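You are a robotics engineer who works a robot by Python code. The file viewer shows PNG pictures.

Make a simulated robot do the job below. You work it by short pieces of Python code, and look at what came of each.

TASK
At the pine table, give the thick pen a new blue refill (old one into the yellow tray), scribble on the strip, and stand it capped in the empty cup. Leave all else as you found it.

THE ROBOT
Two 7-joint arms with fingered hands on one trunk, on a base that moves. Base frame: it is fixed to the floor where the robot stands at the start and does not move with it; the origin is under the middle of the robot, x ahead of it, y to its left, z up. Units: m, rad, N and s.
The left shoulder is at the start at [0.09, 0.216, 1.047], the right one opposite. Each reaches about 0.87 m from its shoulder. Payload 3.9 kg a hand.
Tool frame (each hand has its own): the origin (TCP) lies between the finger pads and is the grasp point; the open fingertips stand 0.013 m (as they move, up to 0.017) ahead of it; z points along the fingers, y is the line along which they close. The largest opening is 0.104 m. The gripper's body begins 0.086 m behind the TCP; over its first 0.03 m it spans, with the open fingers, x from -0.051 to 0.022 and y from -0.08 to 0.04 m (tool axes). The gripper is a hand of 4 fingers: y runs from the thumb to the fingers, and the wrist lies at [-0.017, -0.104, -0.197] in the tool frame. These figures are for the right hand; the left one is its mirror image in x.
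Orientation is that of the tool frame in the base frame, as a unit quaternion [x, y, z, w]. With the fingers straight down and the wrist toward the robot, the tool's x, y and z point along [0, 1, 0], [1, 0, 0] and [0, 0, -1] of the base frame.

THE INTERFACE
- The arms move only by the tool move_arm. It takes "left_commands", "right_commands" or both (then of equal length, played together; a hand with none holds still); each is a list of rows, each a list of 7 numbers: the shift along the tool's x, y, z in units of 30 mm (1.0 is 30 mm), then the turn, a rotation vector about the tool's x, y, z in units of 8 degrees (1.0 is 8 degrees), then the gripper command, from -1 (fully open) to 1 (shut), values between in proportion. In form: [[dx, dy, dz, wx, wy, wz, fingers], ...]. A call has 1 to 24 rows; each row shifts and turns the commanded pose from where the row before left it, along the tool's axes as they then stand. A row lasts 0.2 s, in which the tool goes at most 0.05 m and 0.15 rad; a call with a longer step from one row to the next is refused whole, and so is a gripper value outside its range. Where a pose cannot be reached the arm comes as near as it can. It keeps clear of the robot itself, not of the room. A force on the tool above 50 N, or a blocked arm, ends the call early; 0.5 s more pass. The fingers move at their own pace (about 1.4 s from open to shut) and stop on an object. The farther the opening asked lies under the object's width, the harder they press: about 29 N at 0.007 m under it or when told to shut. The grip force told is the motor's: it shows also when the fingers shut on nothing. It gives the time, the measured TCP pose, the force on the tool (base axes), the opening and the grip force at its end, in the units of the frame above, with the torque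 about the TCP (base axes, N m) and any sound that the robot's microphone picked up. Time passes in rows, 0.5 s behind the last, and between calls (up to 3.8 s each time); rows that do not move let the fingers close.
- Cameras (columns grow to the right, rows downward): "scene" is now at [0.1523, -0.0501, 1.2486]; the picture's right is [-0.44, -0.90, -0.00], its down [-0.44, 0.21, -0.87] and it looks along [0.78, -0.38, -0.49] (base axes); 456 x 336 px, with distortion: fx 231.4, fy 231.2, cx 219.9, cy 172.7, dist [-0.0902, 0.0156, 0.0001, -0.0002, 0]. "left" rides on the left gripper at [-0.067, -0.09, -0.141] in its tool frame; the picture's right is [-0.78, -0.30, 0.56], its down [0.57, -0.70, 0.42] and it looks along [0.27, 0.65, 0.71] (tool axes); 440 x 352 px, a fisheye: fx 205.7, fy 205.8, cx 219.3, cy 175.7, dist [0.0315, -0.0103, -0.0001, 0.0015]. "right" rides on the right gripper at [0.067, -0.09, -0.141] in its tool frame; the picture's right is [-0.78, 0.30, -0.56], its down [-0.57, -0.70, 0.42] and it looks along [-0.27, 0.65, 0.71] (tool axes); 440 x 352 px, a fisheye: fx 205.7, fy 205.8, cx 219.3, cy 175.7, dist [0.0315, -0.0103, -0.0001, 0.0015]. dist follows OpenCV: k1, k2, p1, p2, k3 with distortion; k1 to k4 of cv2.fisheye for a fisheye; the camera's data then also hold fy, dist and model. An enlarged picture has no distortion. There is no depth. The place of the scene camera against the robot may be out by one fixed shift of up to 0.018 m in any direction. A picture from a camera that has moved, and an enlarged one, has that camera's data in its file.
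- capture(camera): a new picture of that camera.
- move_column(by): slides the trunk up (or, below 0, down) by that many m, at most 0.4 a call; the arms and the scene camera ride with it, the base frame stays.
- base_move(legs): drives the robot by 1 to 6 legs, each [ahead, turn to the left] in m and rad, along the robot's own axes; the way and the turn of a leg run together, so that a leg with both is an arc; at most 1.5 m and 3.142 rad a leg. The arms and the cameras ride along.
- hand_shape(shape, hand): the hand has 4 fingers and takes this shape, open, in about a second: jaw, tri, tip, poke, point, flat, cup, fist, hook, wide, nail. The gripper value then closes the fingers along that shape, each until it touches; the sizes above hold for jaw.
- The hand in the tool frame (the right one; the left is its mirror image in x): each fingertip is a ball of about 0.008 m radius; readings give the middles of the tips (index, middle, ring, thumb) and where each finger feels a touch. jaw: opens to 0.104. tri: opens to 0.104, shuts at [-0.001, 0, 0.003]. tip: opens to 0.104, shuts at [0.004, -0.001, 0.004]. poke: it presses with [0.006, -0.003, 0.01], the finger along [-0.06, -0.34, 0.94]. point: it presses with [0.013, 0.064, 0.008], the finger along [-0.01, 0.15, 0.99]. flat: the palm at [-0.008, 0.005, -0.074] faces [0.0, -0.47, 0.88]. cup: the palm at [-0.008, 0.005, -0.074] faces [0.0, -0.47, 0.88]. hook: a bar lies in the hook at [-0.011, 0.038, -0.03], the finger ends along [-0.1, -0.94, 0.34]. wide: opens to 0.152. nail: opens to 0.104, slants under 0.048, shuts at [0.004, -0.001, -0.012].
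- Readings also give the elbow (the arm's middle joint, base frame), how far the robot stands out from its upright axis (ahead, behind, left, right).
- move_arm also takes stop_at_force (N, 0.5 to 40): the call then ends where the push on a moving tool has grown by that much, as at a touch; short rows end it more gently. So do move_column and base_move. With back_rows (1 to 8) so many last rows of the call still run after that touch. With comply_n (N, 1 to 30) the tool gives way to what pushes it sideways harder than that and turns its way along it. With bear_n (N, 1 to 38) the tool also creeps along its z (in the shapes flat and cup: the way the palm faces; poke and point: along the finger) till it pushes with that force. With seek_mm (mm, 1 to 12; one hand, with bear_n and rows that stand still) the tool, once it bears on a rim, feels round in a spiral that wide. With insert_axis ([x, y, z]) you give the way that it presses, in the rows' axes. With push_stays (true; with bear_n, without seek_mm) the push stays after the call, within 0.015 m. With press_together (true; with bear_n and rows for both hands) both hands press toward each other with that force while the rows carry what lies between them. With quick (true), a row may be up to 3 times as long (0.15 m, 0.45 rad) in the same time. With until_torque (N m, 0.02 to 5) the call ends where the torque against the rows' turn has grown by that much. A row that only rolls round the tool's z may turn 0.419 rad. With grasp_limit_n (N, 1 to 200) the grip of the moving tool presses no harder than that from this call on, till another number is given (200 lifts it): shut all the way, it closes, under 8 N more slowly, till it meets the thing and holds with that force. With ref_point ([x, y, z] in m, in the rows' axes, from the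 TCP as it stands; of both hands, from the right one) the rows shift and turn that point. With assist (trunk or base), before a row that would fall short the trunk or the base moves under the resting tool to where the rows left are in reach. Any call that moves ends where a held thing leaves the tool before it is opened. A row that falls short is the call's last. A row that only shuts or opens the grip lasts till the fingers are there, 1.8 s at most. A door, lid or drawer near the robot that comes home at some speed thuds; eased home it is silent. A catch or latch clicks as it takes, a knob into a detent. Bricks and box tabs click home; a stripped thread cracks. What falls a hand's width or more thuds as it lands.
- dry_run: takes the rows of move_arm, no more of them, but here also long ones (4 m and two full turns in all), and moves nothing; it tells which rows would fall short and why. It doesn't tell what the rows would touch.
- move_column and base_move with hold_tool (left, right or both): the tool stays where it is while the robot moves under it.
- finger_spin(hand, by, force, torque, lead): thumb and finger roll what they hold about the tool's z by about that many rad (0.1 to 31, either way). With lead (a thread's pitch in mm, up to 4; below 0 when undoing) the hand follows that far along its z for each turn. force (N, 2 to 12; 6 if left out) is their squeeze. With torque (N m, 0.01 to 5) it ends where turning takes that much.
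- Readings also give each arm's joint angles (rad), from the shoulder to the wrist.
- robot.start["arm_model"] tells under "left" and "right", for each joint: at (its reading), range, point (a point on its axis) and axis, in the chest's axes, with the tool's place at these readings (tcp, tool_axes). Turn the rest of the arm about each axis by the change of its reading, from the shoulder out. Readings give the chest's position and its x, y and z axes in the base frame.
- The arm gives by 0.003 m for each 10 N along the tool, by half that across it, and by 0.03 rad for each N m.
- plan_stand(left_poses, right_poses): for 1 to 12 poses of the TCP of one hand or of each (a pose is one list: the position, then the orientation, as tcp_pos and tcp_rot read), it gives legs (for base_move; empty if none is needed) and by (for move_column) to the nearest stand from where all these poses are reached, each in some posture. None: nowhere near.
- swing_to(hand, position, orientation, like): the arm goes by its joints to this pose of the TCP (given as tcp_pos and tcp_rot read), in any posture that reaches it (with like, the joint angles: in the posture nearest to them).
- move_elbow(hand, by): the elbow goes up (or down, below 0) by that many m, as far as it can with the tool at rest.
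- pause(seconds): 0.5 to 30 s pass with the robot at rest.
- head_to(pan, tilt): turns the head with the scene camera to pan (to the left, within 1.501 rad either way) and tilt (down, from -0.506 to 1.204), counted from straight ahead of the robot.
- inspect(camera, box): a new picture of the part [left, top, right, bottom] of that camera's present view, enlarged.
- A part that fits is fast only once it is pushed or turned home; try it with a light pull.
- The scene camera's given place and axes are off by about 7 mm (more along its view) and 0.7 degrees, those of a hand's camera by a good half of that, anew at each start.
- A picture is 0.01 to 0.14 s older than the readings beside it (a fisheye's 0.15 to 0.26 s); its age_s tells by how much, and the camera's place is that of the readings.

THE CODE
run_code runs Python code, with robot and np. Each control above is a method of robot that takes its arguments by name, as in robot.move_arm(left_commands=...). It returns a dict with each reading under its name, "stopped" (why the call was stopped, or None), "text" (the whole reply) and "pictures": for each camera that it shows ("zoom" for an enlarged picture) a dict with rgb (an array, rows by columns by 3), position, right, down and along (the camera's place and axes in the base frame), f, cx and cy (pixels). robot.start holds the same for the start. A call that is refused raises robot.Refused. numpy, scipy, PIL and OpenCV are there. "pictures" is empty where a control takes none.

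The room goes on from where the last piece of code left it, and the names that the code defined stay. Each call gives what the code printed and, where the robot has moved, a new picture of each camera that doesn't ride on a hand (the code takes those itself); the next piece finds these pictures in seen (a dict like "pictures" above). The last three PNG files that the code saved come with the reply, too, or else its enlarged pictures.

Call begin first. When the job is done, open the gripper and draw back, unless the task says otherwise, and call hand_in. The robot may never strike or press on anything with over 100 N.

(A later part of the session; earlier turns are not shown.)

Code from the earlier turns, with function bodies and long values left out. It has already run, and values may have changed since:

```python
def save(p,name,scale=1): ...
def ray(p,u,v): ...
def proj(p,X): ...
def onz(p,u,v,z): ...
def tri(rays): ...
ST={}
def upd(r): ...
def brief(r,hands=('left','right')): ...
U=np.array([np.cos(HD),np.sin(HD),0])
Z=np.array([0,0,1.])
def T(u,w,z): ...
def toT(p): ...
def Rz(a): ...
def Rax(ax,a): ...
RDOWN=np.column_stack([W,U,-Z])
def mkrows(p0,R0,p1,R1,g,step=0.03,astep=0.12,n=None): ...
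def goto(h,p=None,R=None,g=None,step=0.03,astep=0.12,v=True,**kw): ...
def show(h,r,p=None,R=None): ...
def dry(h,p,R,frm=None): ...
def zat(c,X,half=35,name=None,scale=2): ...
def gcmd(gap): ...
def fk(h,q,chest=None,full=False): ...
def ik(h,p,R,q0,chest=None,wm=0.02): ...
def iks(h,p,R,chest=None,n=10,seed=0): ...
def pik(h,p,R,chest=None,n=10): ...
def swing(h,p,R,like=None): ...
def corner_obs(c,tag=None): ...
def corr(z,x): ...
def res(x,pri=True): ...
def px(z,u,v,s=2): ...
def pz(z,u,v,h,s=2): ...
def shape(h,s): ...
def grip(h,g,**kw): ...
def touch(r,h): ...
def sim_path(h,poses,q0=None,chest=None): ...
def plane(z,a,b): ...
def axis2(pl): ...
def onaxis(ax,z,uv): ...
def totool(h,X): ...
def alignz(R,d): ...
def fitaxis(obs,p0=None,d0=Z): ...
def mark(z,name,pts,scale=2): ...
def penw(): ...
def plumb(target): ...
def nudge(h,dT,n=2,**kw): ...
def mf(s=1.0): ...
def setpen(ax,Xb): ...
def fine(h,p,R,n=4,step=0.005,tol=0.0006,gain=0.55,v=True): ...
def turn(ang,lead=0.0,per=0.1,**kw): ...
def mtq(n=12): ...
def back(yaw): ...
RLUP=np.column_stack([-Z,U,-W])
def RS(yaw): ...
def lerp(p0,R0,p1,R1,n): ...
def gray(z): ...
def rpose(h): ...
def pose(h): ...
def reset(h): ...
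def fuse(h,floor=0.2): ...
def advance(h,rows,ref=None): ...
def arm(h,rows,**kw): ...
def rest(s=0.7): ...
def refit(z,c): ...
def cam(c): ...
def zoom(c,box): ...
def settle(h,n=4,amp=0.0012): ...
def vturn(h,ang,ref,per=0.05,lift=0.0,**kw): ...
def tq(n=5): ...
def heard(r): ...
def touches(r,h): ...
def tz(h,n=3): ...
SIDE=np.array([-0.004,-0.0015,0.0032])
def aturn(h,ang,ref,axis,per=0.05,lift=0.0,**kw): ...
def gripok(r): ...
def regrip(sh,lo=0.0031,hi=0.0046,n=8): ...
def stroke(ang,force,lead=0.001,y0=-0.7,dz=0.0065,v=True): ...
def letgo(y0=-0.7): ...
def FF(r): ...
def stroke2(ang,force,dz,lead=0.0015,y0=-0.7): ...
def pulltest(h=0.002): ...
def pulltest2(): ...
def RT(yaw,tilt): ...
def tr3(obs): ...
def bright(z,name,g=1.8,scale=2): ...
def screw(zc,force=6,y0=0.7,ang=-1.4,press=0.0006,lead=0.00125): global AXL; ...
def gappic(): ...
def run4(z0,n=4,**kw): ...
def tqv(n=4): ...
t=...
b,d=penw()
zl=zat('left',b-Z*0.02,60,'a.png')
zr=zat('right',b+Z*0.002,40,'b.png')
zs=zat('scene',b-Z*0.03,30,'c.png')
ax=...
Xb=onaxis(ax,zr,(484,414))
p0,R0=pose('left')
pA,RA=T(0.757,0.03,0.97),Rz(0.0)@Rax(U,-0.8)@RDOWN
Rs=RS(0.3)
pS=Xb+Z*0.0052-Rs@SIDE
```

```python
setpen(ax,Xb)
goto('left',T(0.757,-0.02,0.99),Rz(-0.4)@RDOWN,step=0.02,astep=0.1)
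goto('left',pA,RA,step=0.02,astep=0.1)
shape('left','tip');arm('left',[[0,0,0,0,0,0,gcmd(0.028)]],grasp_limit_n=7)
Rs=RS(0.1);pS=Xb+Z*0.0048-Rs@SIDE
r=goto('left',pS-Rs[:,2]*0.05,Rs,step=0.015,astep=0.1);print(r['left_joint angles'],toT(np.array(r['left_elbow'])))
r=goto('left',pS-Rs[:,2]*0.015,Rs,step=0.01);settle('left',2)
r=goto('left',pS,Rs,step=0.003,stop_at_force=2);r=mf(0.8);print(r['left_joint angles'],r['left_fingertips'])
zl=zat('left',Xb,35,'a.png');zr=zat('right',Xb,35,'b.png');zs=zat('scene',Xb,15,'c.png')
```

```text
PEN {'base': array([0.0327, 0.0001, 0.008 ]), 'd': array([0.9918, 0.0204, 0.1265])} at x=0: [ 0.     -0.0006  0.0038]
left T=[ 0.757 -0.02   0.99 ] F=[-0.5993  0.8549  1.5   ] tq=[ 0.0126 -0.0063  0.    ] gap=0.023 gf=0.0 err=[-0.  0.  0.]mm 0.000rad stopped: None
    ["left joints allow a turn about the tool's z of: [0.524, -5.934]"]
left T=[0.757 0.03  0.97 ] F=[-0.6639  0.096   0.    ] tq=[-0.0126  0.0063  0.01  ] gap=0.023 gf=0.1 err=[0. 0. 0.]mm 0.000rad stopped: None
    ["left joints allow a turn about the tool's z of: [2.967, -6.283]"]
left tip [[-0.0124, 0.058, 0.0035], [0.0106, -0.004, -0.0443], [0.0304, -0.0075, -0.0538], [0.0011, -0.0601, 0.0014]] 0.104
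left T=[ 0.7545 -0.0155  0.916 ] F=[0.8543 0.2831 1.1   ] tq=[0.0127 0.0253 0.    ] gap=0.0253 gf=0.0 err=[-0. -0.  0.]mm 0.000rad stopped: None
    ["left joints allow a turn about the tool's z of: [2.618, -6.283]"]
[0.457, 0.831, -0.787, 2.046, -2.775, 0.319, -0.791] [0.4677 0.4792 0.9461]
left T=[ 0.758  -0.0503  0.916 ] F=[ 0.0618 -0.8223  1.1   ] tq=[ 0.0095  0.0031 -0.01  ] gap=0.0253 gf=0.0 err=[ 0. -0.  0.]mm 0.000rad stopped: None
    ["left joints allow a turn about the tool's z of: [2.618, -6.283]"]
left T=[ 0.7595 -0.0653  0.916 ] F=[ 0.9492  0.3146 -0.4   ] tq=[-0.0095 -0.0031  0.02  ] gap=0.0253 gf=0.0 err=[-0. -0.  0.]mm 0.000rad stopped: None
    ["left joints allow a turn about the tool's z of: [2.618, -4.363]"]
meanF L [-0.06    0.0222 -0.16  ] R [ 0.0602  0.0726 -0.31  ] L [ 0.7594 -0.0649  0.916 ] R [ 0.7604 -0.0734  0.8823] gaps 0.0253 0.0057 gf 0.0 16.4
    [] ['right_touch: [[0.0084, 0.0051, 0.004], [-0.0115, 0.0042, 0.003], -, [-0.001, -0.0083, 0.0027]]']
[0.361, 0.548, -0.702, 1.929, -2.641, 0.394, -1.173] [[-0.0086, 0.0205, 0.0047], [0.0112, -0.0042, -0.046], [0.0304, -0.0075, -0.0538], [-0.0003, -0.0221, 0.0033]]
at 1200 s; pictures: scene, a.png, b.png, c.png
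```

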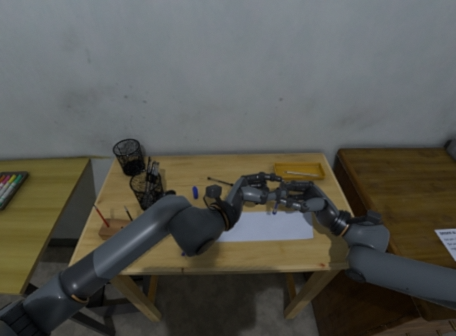

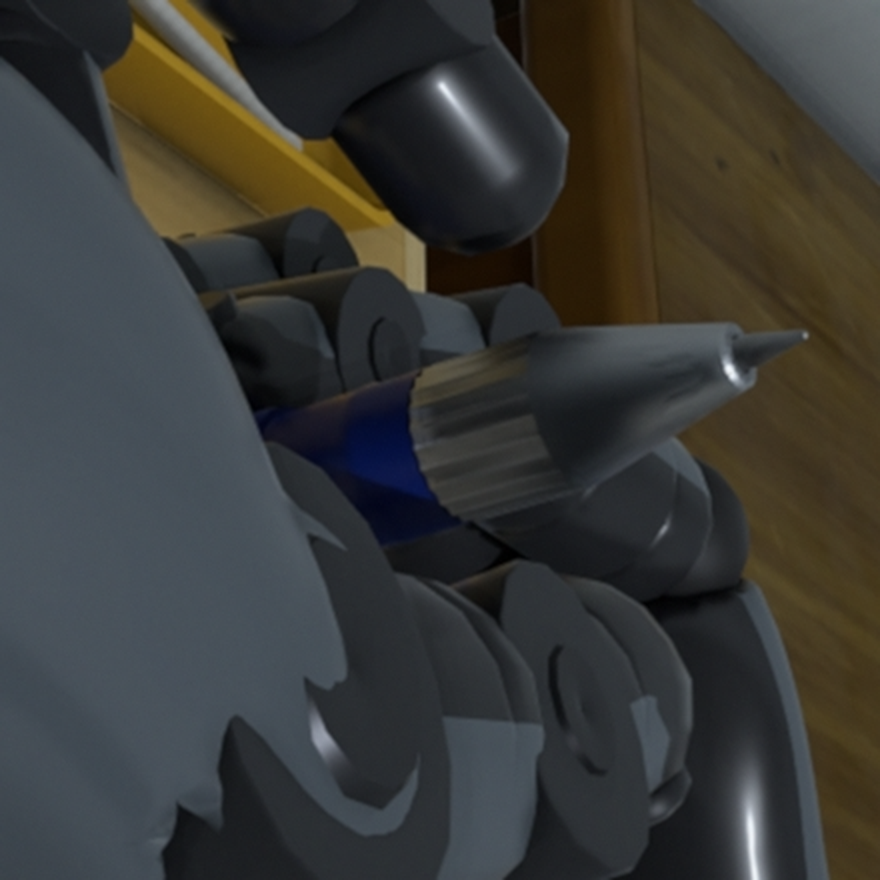

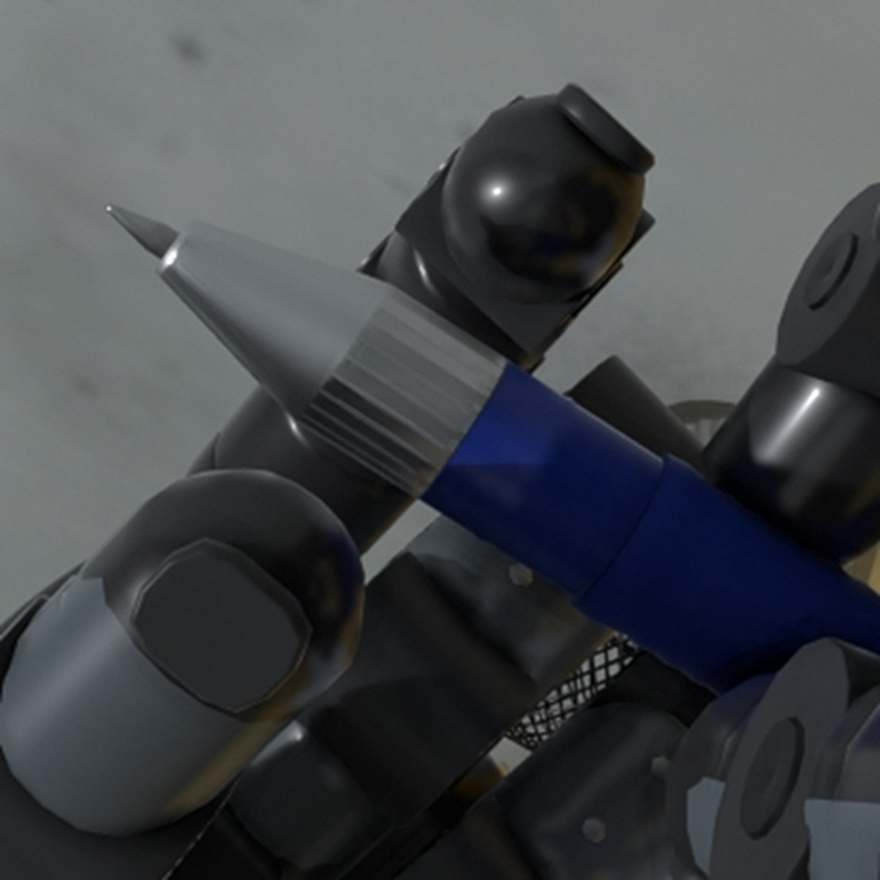

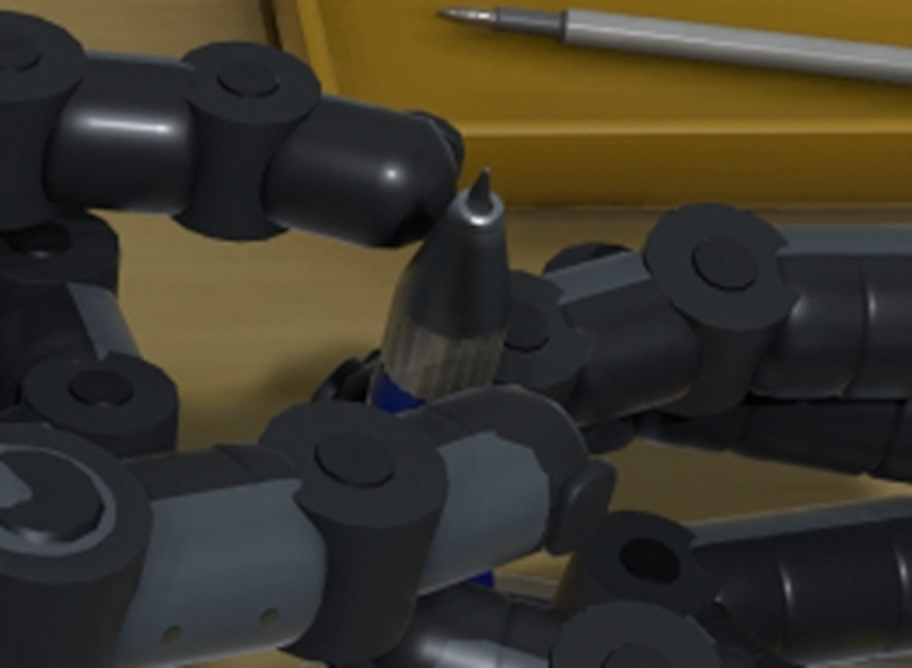

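```python
I,e1=tr3([(zl,(470,152)),(zr,(543,197)),(zs,(387,178))]);Th,e2=tr3([(zl,(575,690)),(zr,(245,590)),(zs,(505,470))]);Bc,e3=tr3([(zl,(497,428)),(zr,(405,391)),(zs,(443,335))])
dv=toT(Bc-(I+Th)/2);print(e1,e2,e3,dv*1000,toT(I-Th)*1000)
dv=np.clip(dv,-0.002,0.002)
nudge('left',dv,n=1);rest(0.6)
arm('left',[[0,0,0,0,0,0,gcmd(g)] for g in (0.022,0.017,0.014)],grasp_limit_n=6)
arm('left',[[0,0,0,0,0,0,1.0]],grasp_limit_n=6);r=mf(0.8)
print(tz('left'),tz('right'))
zr=zat('right',Xb,35,'b.png');zs=zat('scene',Xb,15,'c.png')
```

```text
[1.2 0.9 1.7] [2.  1.3 2.5] [1.1 1.5 2. ] [-1.3887  0.2181 -1.0118] [42.7589  3.2298 -4.1307]
meanF L [0.5032 0.23   0.1   ] R [-0.6079 -0.4227 -0.5   ] L [ 0.7581 -0.0647  0.9148] R [ 0.7604 -0.0734  0.8823] gaps 0.0067 0.0055 gf 5.9 15.5
    ['left_touch: [[-0.0052, 0.0047, 0.0041], -, -, [-0.0011, -0.0055, 0.0045]]'] ['right_touch: [[0.0084, 0.0047, 0.0037], [-0.0114, 0.0032, 0.0028], -, [0.0001, -0.0078, 0.0022]]']
[[-0.0064  0.0052  0.0041]
 [    nan     nan     nan]
 [    nan     nan     nan]
 [-0.001  -0.005   0.0036]] [[ 0.0084  0.005   0.0039]
 [-0.0109  0.004   0.003 ]
 [    nan     nan     nan]
 [-0.0001 -0.008   0.0028]]
at 1208 s; pictures: scene, b.png, c.png
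```

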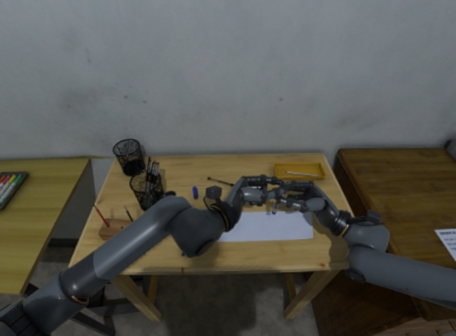

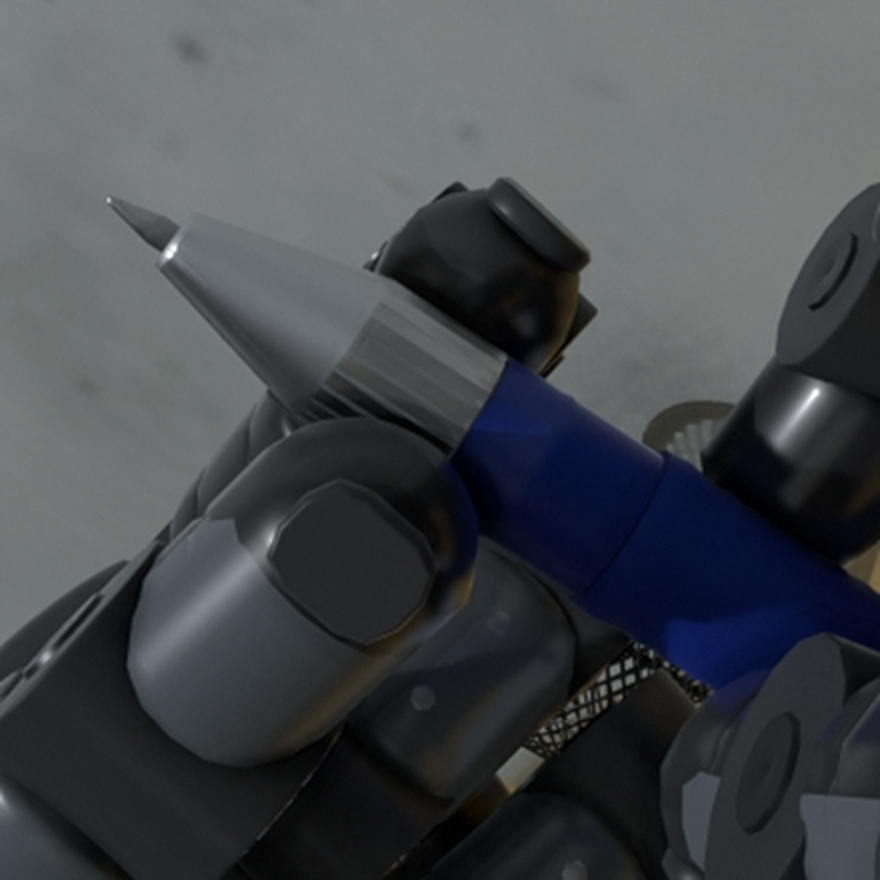

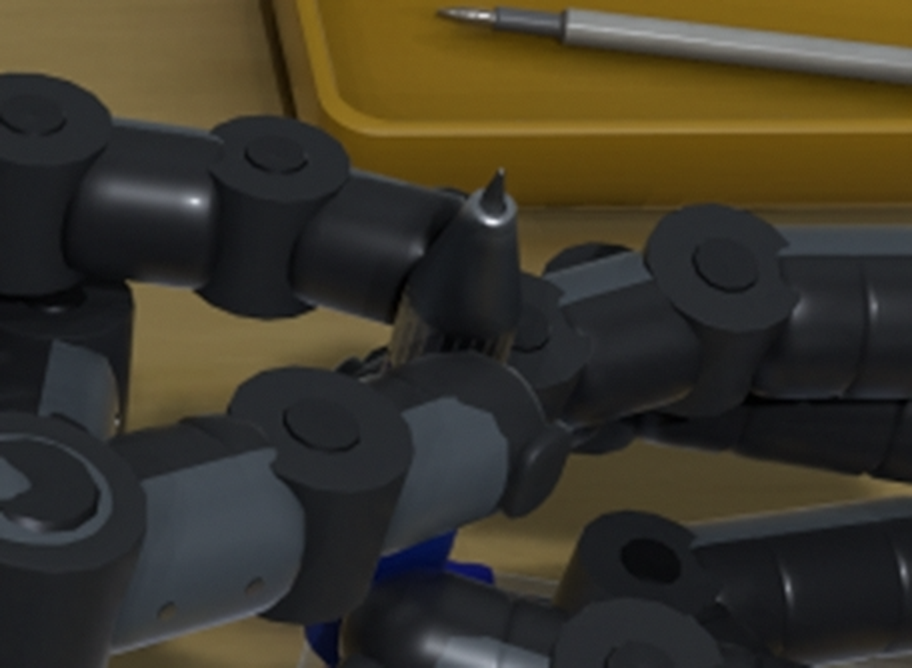

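```python
nudge('left',(0.0006,0.0003,0),n=1)
arm('left',[[0,0,0,0,0,0,1.0]],grasp_limit_n=11);t,r=tqv(3)
arm('left',[[0,0,0,0,0,0,1.0]],grasp_limit_n=16);t,r=tqv(4)
SD=np.array([-0.0037,-0.0002,0.0039])
tot=0
if gripok(r):
  for k in range(5):
    r=aturn('left',-0.08,SD,penw()[1],per=0.04);heard(r);tot+=0.08;t,r=tqv(5)
    if t<-0.065 or not gripok(r) or np.linalg.norm(FF(r)[:2])>1.8: break
print(tot,r['left_joint angles'])
zr=zat('right',Xb,35,'b.png');zs=zat('scene',Xb,15,'c.png')
```

```text
tq -0.015 F [-0.34  0.31  0.15] gf 11.0 15.8 ['left_touch: [[-0.0061, 0.005, 0.0052], -, -, [-0.0013, -0.0049, 0.0044]]'] ['right_touch: [[0.0083, 0.0056, 0.0036], [-0.011, 0.0051, 0.0028], -, [-0.0005, -0.0071, 0.0034]]']
tq 0.004 F [-0.32  2.11  0.99] gf 5.0 15.7 ['left_touch: [[-0.0045, 0.0018, 0.0082], -, -, [-0.0011, -0.001, 0.0061]]'] ['right_touch: [[0.0077, 0.0046, 0.0043], [-0.0108, 0.0042, 0.0027], -, [-0.0013, -0.0071, 0.0033]]']
0 [0.358, 0.552, -0.702, 1.932, -2.641, 0.391, -1.175]
at 1213 s; pictures: scene, b.png, c.png
```

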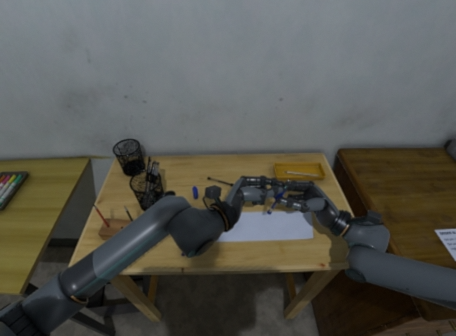

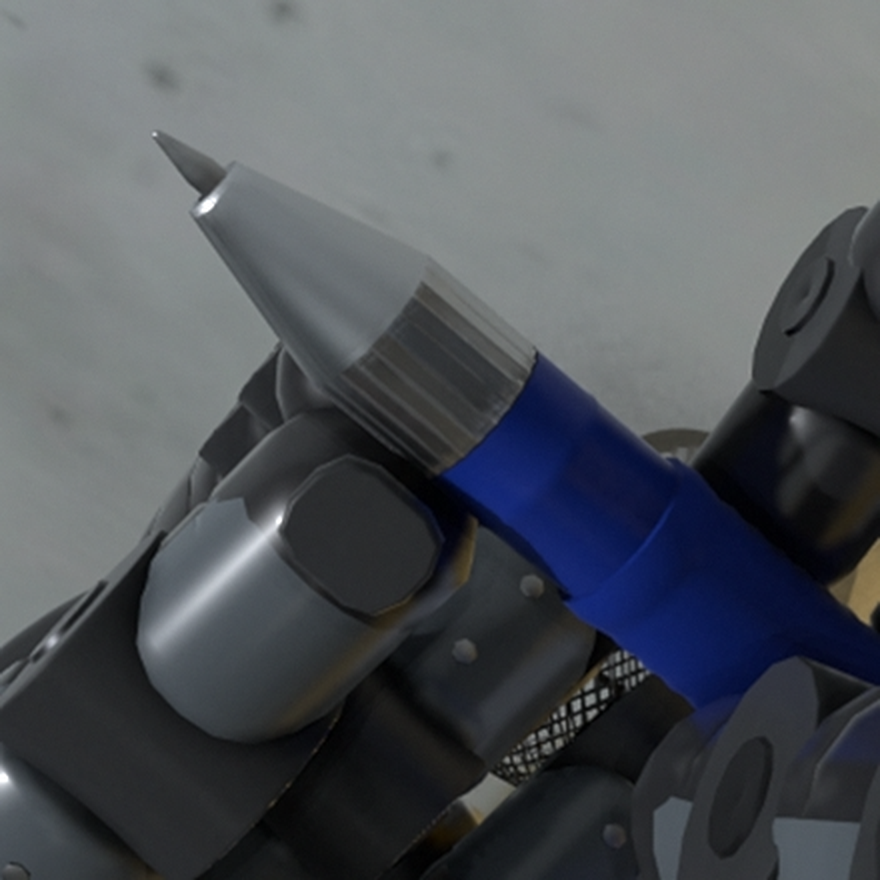

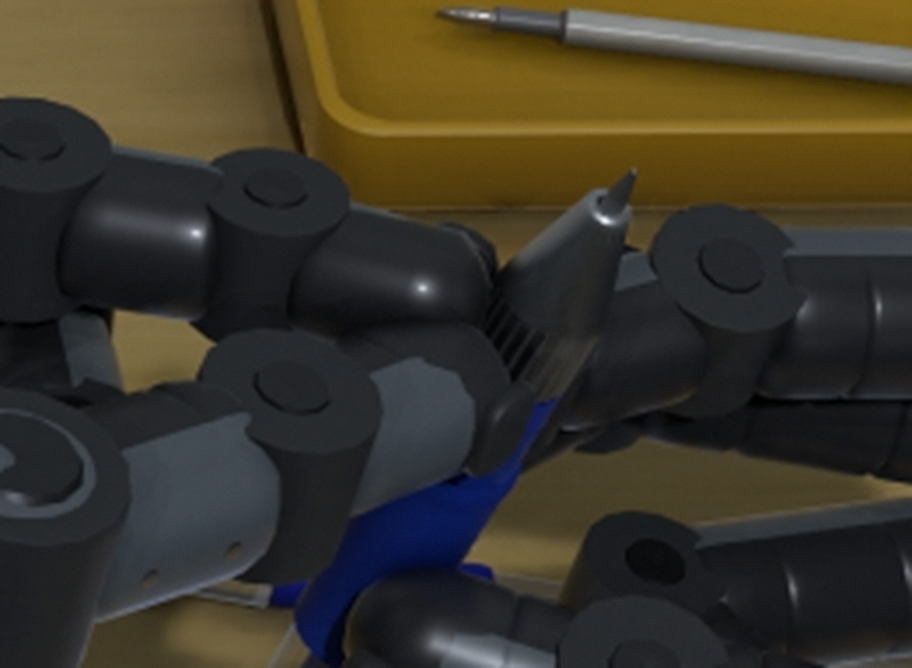

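```python
arm('left',[[0,0,0,0,0,0,gcmd(g)] for g in (0.004,0.008,0.012,0.016,0.02,0.028)],grasp_limit_n=6);r=mf(1.0)
print(tz('right'))
zl=zat('left',Xb,45,'a.png');zr=zat('right',Xb,40,'b.png');zs=zat('scene',Xb-Z*0.03,30,'c.png')
```

```text
meanF L [-0.0446 -0.1833  0.02  ] R [-0.0062  0.0822 -0.05  ] L [ 0.7584 -0.0643  0.9148] R [ 0.7603 -0.0733  0.8824] gaps 0.0279 0.0058 gf 0.1 16.1
    [] ['right_touch: [[0.0085, 0.0054, 0.0039], [-0.0115, 0.0044, 0.0033], -, [-0.0002, -0.0068, 0.0034]]']
[[ 0.008   0.0049  0.0037]
 [-0.0106  0.0052  0.0023]
 [    nan     nan     nan]
 [-0.001  -0.0068  0.0029]]
at 1218 s; pictures: scene, a.png, b.png, c.png
```

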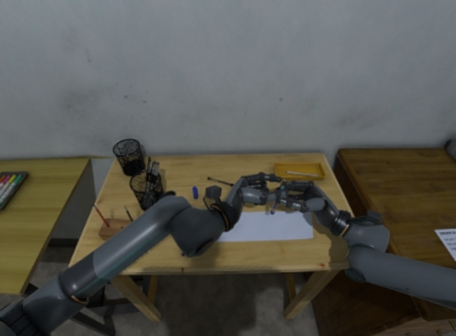

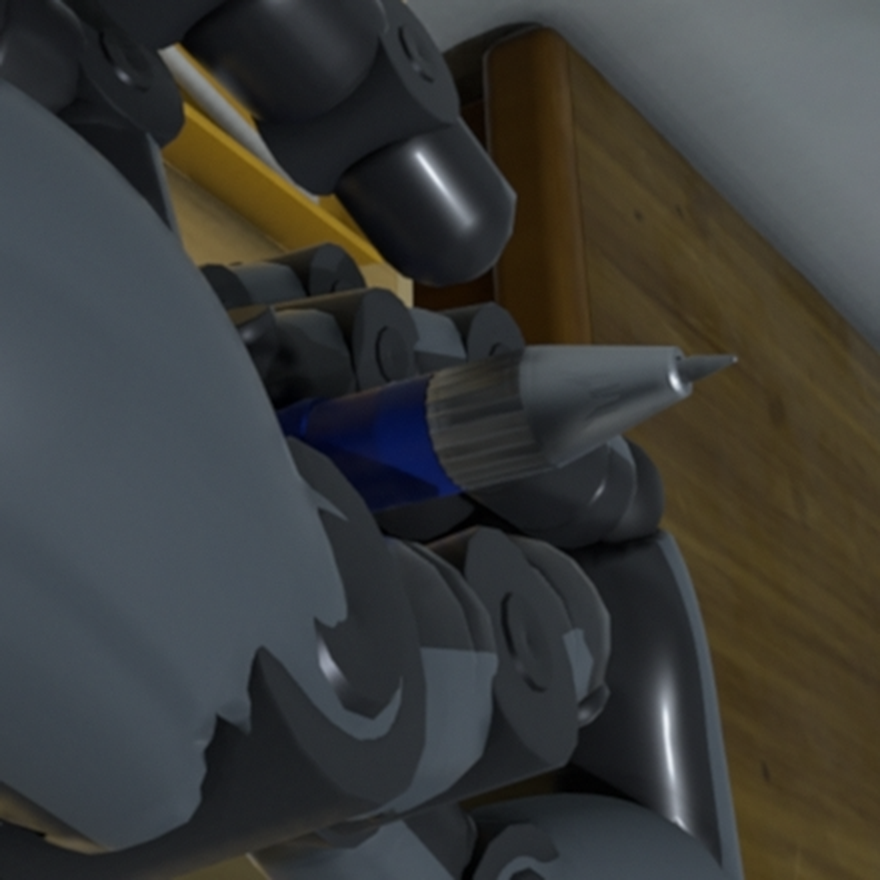

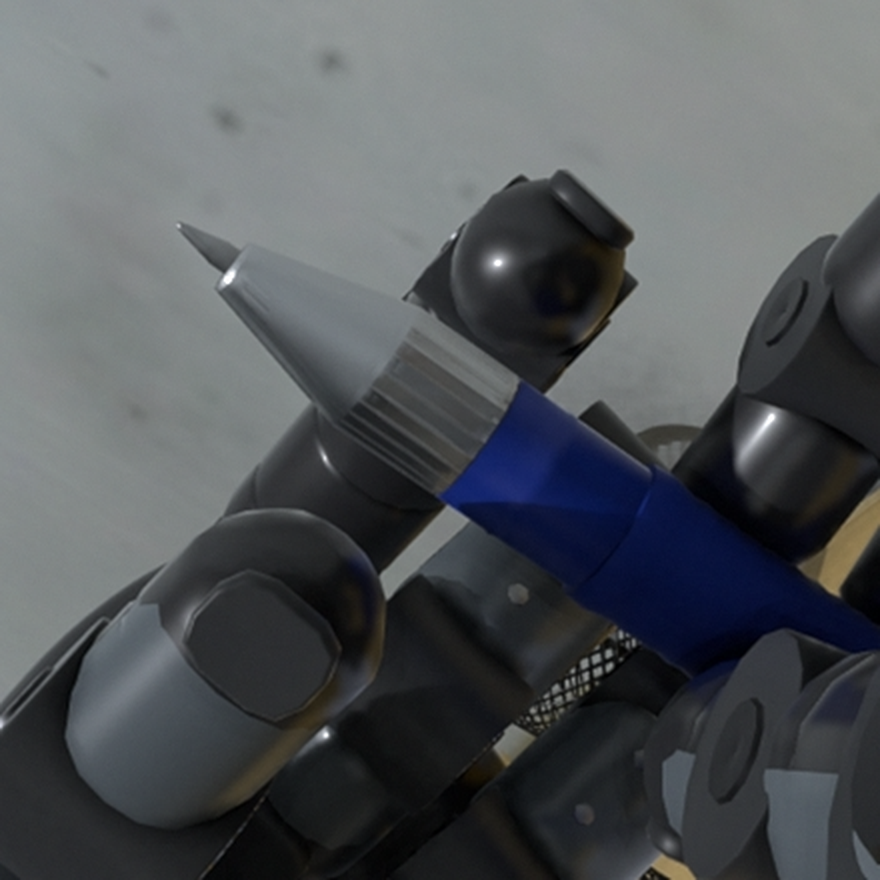

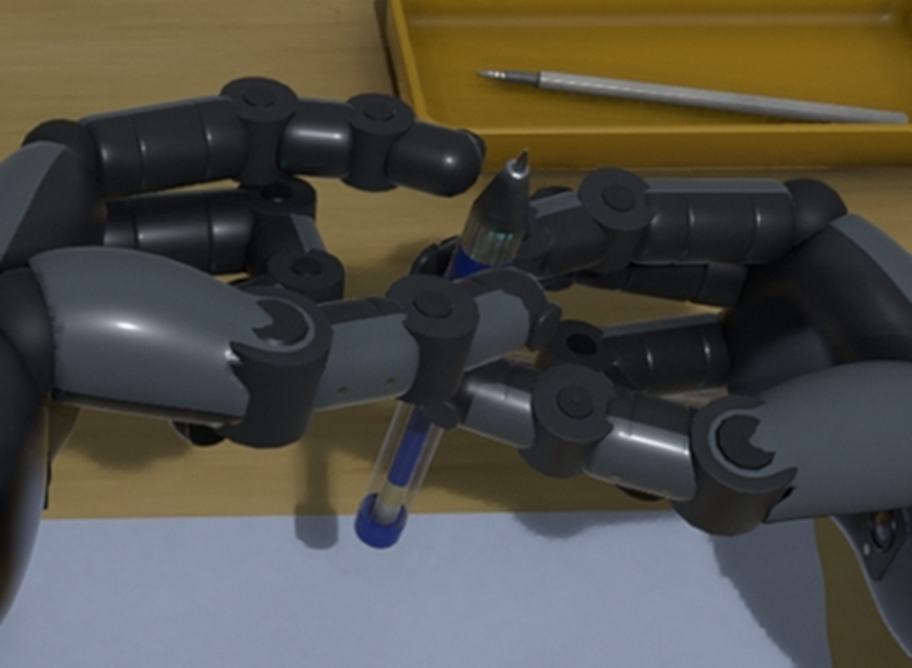

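```python
ax=fitaxis([(zr,(177,224),1),(zr,(482,438),1),(zr,(615,532),1),(zl,(737,358),0.7),(zl,(448,432),0.7),(zs,(526,151),1),(zs,(380,527),1)],p0=Xb)
Xb=onaxis(ax,zr,(482,438));setpen(ax,Xb)
I,e1=tr3([(zl,(437,210)),(zr,(537,263)),(zs,(444,160))]);Th,e2=tr3([(zl,(520,622)),(zr,(281,613)),(zs,(507,309))]);Bc,e3=tr3([(zl,(496,419)),(zr,(430,402)),(zs,(491,238))])
dv=toT(Bc-(I+Th)/2);print(e1,e2,e3,dv*1000,toT(I-Th)*1000)
Rl=pose('left')[1]
nudge('left',dv+toT(Rl[:,2]*0.0013),n=2);rest(0.6)
arm('left',[[0,0,0,0,0,0,gcmd(g)] for g in (0.022,0.017,0.014)],grasp_limit_n=6)
arm('left',[[0,0,0,0,0,0,1.0]],grasp_limit_n=6);r=mf(0.8)
print(tz('left'),tz('right'))
zr=zat('right',Xb,35,'b.png');zs=zat('scene',Xb,15,'c.png')
```

```text
axis [ 0.7582 -0.0705  0.9155] [ 0.0046 -0.0767  0.997 ] res mm [ 0.   -0.    0.04 -0.05  0.14 -0.04 -0.02]
PEN {'base': array([ 0.0313, -0.0012,  0.0058]), 'd': array([0.9994, 0.0322, 0.0149])} at x=0: [ 0.     -0.0022  0.0054]
[0.9 0.4 0.8] [2.2 0.6 1.8] [1.7 0.7 2.1] [-0.5927 -3.4603  0.019 ] [43.0462  4.1393 -3.7216]
meanF L [-0.3736 -0.2397  0.38  ] R [ 0.0509  0.1643 -0.72  ] L [ 0.758  -0.069   0.9149] R [ 0.7603 -0.0733  0.8824] gaps 0.0062 0.0056 gf 6.3 15.8
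    ['left_touch: [[-0.0056, 0.0039, 0.003], -, -, [-0.0009, -0.0051, 0.0023]]'] ['right_touch: [[0.0078, 0.0046, 0.0043], [-0.0114, 0.0048, 0.0037], -, [-0.0001, -0.0073, 0.0026]]']
[[-0.006   0.0043  0.0027]
 [    nan     nan     nan]
 [    nan     nan     nan]
 [-0.0011 -0.005   0.0022]] [[ 0.0087  0.005   0.0042]
 [-0.0109  0.0043  0.0027]
 [    nan     nan     nan]
 [ 0.0002 -0.0074  0.003 ]]
at 1226 s; pictures: scene, b.png, c.png
```

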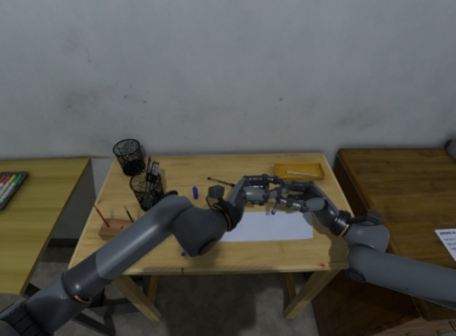

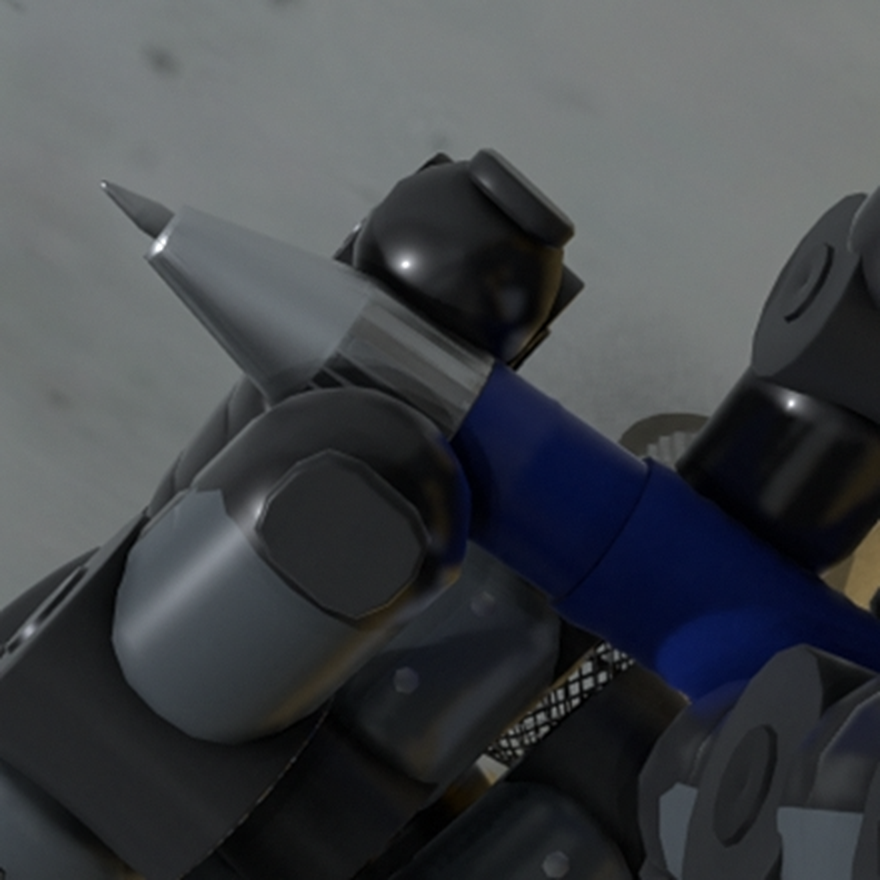

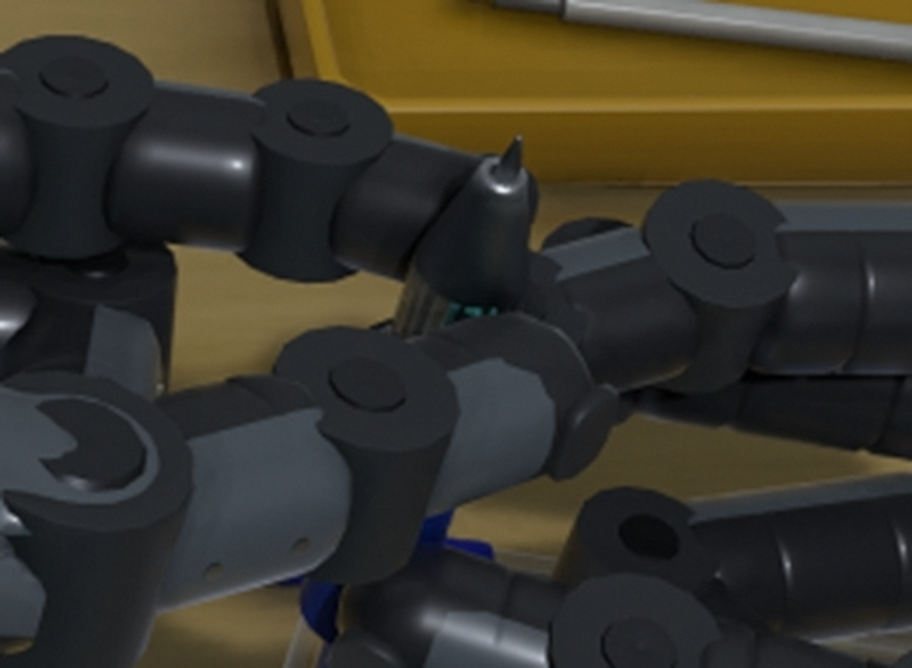

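```python
def lz(n=3):
    t=tz('left',n);return (t[0,2]+t[3,2])/2
nudge('left',(-0.0003,-0.0001,0),n=1)
ok=True
for f in (9,12,15):
    r=arm('left',[[0,0,0,0,0,0,1.0]],grasp_limit_n=f);z=lz();print(f,round(z,4),ST['left_grip_force'],FF(ST).round(2))
    if not 0.0005<z<0.0043: ok=False;break
SD=np.array([-0.0036,-0.0004,0.0027]);tot=0
if ok:
  for k in range(5):
    r=aturn('left',-0.08,SD,penw()[1],per=0.04);heard(r);tot+=0.08;t,r=tqv(5)
    if t<-0.065 or not gripok(r) or np.linalg.norm(FF(r)[:2])>1.6: break
print(tot,r['left_joint angles'])
zr=zat('right',Xb,35,'b.png');zs=zat('scene',Xb,15,'c.png')
```

```text
9 0.0017 9.2 [ 0.16 -0.75  0.7 ]
12 0.0016 12.1 [-0.18 -0.75  1.24]
15 0.001 15.0 [-0.31 -0.63  1.22]
tq -0.049 F [-0.27 -0.83  1.64] gf 15.1 15.4 ['left_touch: [[-0.0063, 0.0051, 0.0014], -, -, [-0.0002, -0.0054, -0.0005]]'] ['right_touch: [[0.0082, 0.0045, 0.0044], [-0.0112, 0.0043, 0.0032], -, [-0.001, -0.008, 0.0028]]']
tq -0.001 F [-0.42 -0.29  0.03] gf 6.4 16.1 ['left_touch: [[-0.0057, 0.0066, -0.0122], -, -, -]'] ['right_touch: [[0.0074, 0.005, 0.0068], [-0.011, 0.0051, 0.0022], -, [-0.0006, -0.0067, 0.0046]]']
0.16 [0.635, 0.728, -0.939, 1.817, -2.3, 0.188, -1.234]
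at 1240 s; pictures: scene, b.png, c.png
```

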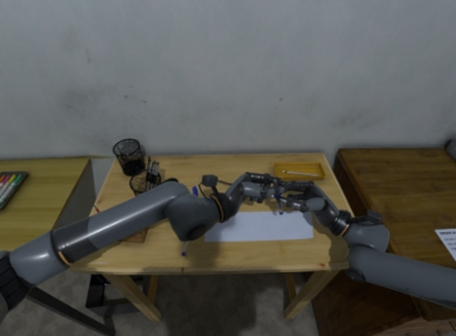

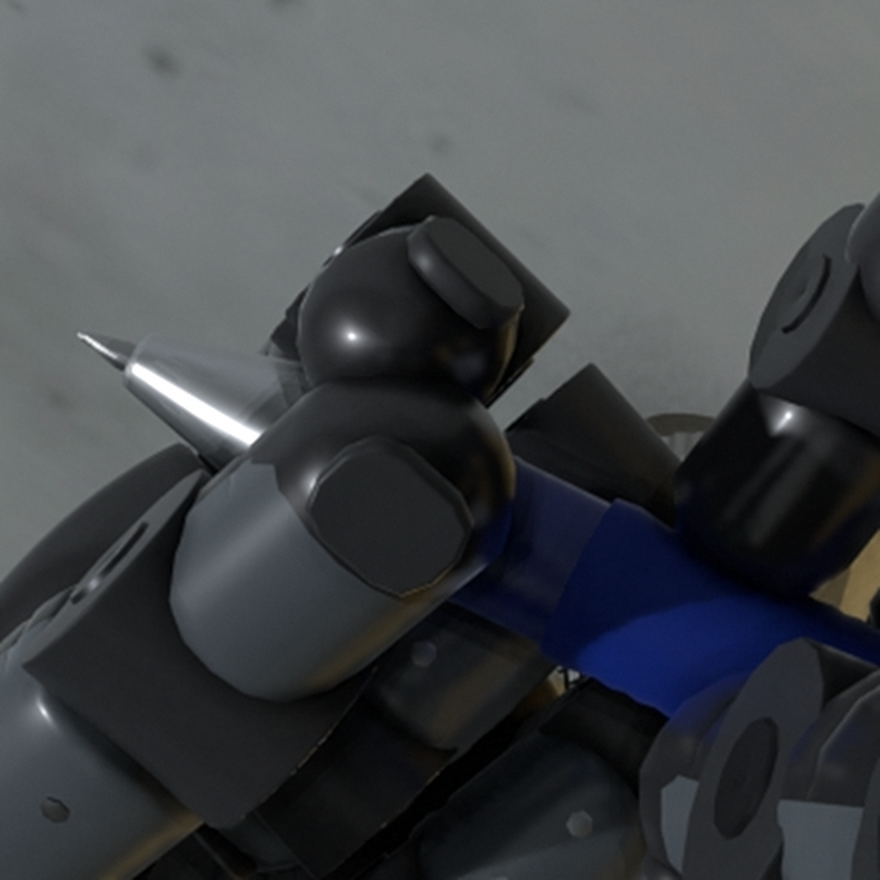

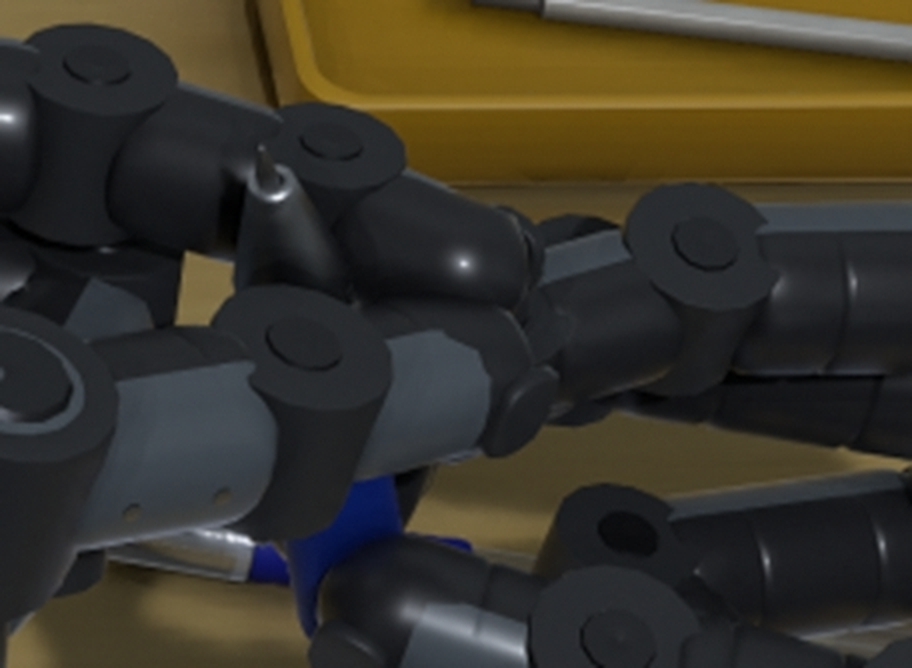

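```python
arm('left',[[0,0,0,0,0,0,gcmd(g)] for g in (0.004,0.008,0.012,0.016,0.02,0.028)],grasp_limit_n=6);r=mf(1.0)
print(tz('right'))
zl=zat('left',Xb,45,'a.png');zr=zat('right',Xb,45,'b.png');zs=zat('scene',Xb-Z*0.03,30,'c.png')
```

```text
meanF L [-0.2247 -0.1166  0.05  ] R [-0.0224 -0.1233 -0.18  ] L [ 0.7579 -0.0691  0.915 ] R [ 0.7603 -0.0733  0.8824] gaps 0.0295 0.0052 gf 0.0 16.0
    [] ['right_touch: [[0.007, 0.0041, 0.0063], [-0.0109, 0.0049, 0.0026], -, [-0.002, -0.0074, 0.0034]]']
[[ 0.0069  0.0043  0.0073]
 [-0.0109  0.0043  0.0016]
 [    nan     nan     nan]
 [-0.0016 -0.0072  0.004 ]]
at 1245 s; pictures: scene, a.png, b.png, c.png
```

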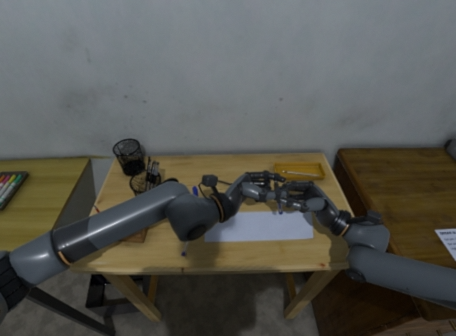

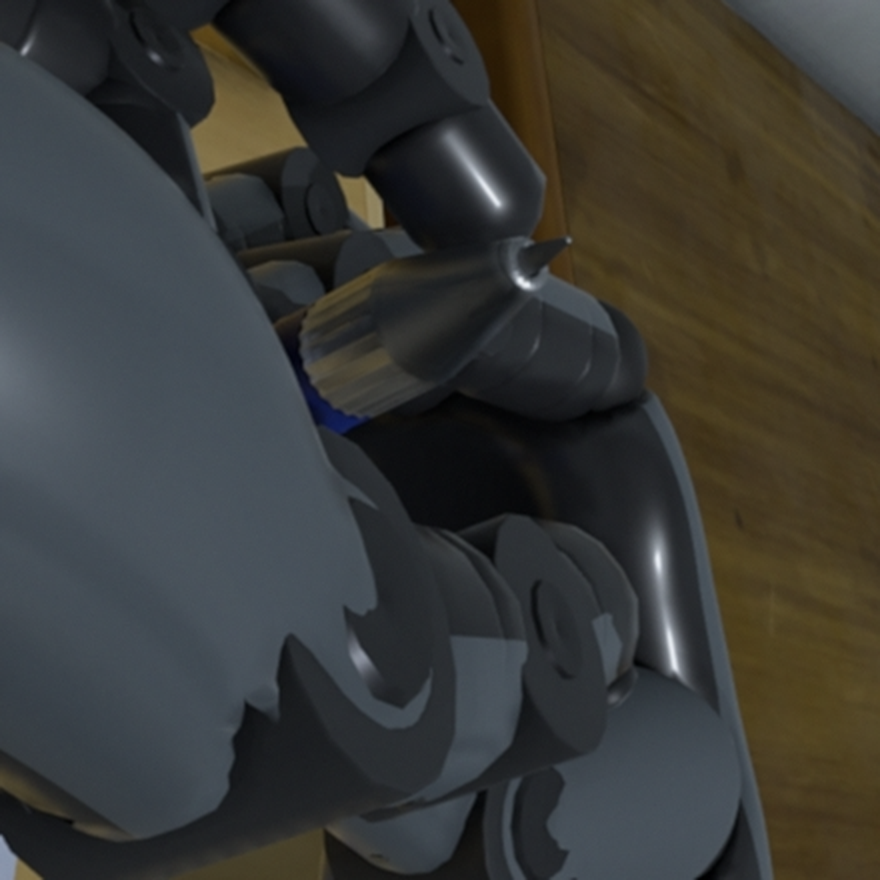

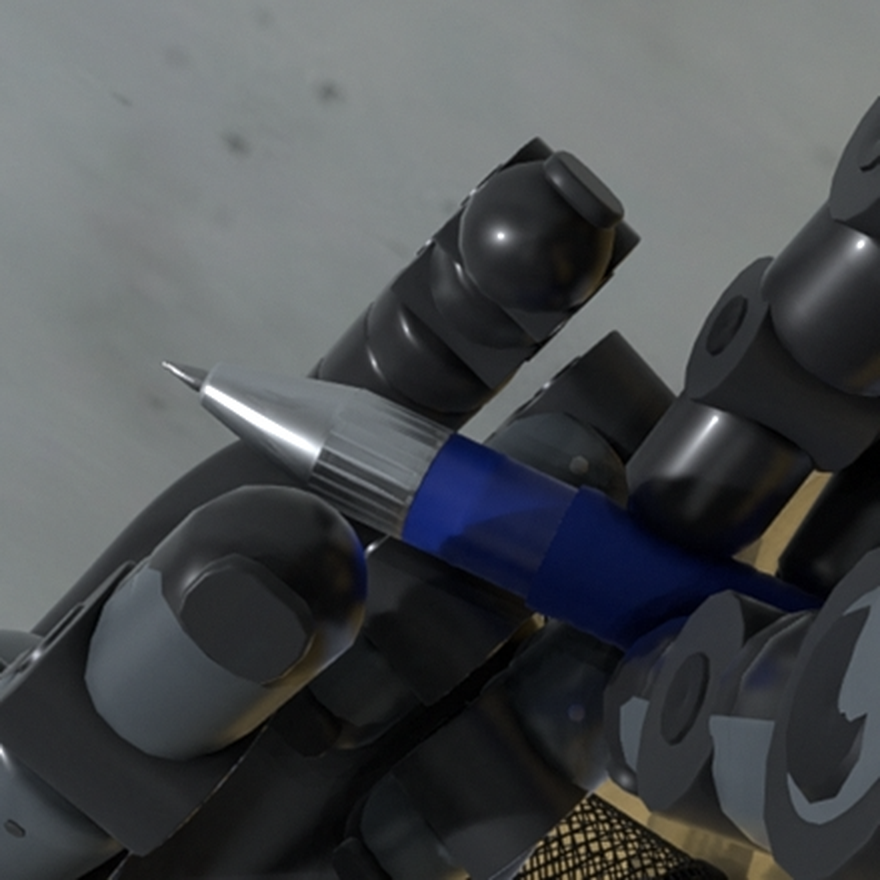

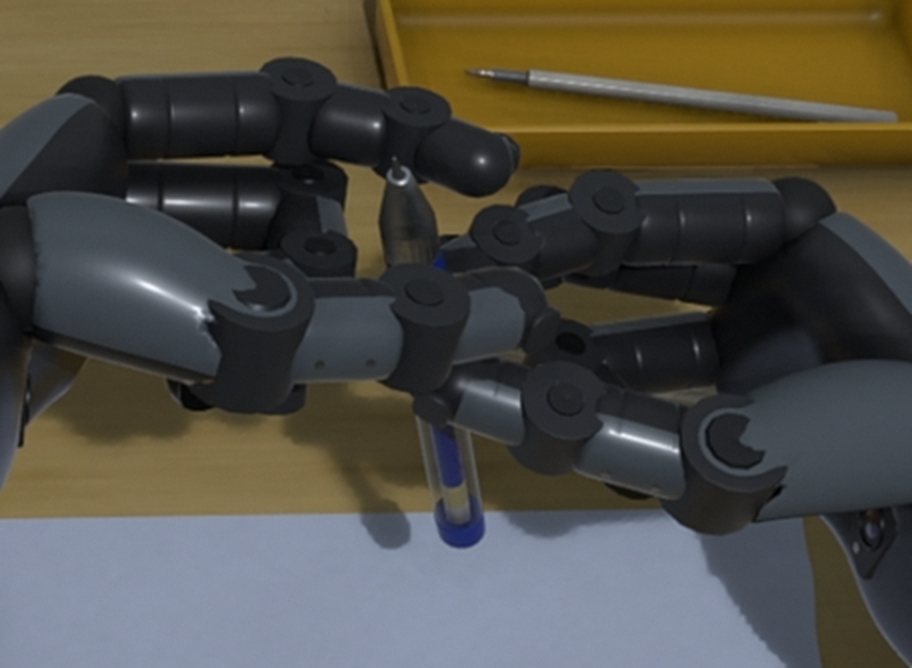

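```python
ax=fitaxis([(zr,(163,363),1),(zr,(429,486),1),(zr,(555,545),1),(zl,(570,239),0.7),(zl,(340,358),0.7),(zs,(394,158),1),(zs,(459,528),1)],p0=Xb)
Xb=onaxis(ax,zr,(429,486));setpen(ax,Xb)
I,e1=tr3([(zl,(468,178)),(zr,(536,237)),(zs,(478,160))]);Th,e2=tr3([(zl,(548,610)),(zr,(277,577)),(zs,(508,308))]);Bc,e3=tr3([(zl,(375,340)),(zr,(381,464)),(zs,(409,245))])
dv=toT(Bc-(I+Th)/2);print(e1,e2,e3,dv*1000,toT(I-Th)*1000)
Rl=pose('left')[1]
nudge('left',dv+toT(Rl[:,2]*0.0005),n=4);rest(0.7)
zl=zat('left',Xb,45,'a.png');zr=zat('right',Xb,45,'b.png');zs=zat('scene',Xb,20,'c.png')
```

```text
axis [ 0.7596 -0.0552  0.914 ] [0.0182 0.2713 0.9623] res mm [ 0.41  0.19  0.16  0.43  0.72 -0.7  -0.08]
PEN {'base': array([0.0281, 0.0001, 0.0203]), 'd': array([0.9326, 0.0453, 0.3582])} at x=0: [ 0.     -0.0012  0.0095]
[2.6 1.  2. ] [2.5 0.6 2. ] [2.4 0.7 2.8] [ 0.3407 16.7075 -2.8916] [44.0179 -2.1738 -3.9107]
at 1247 s; pictures: scene, a.png, b.png, c.png
```

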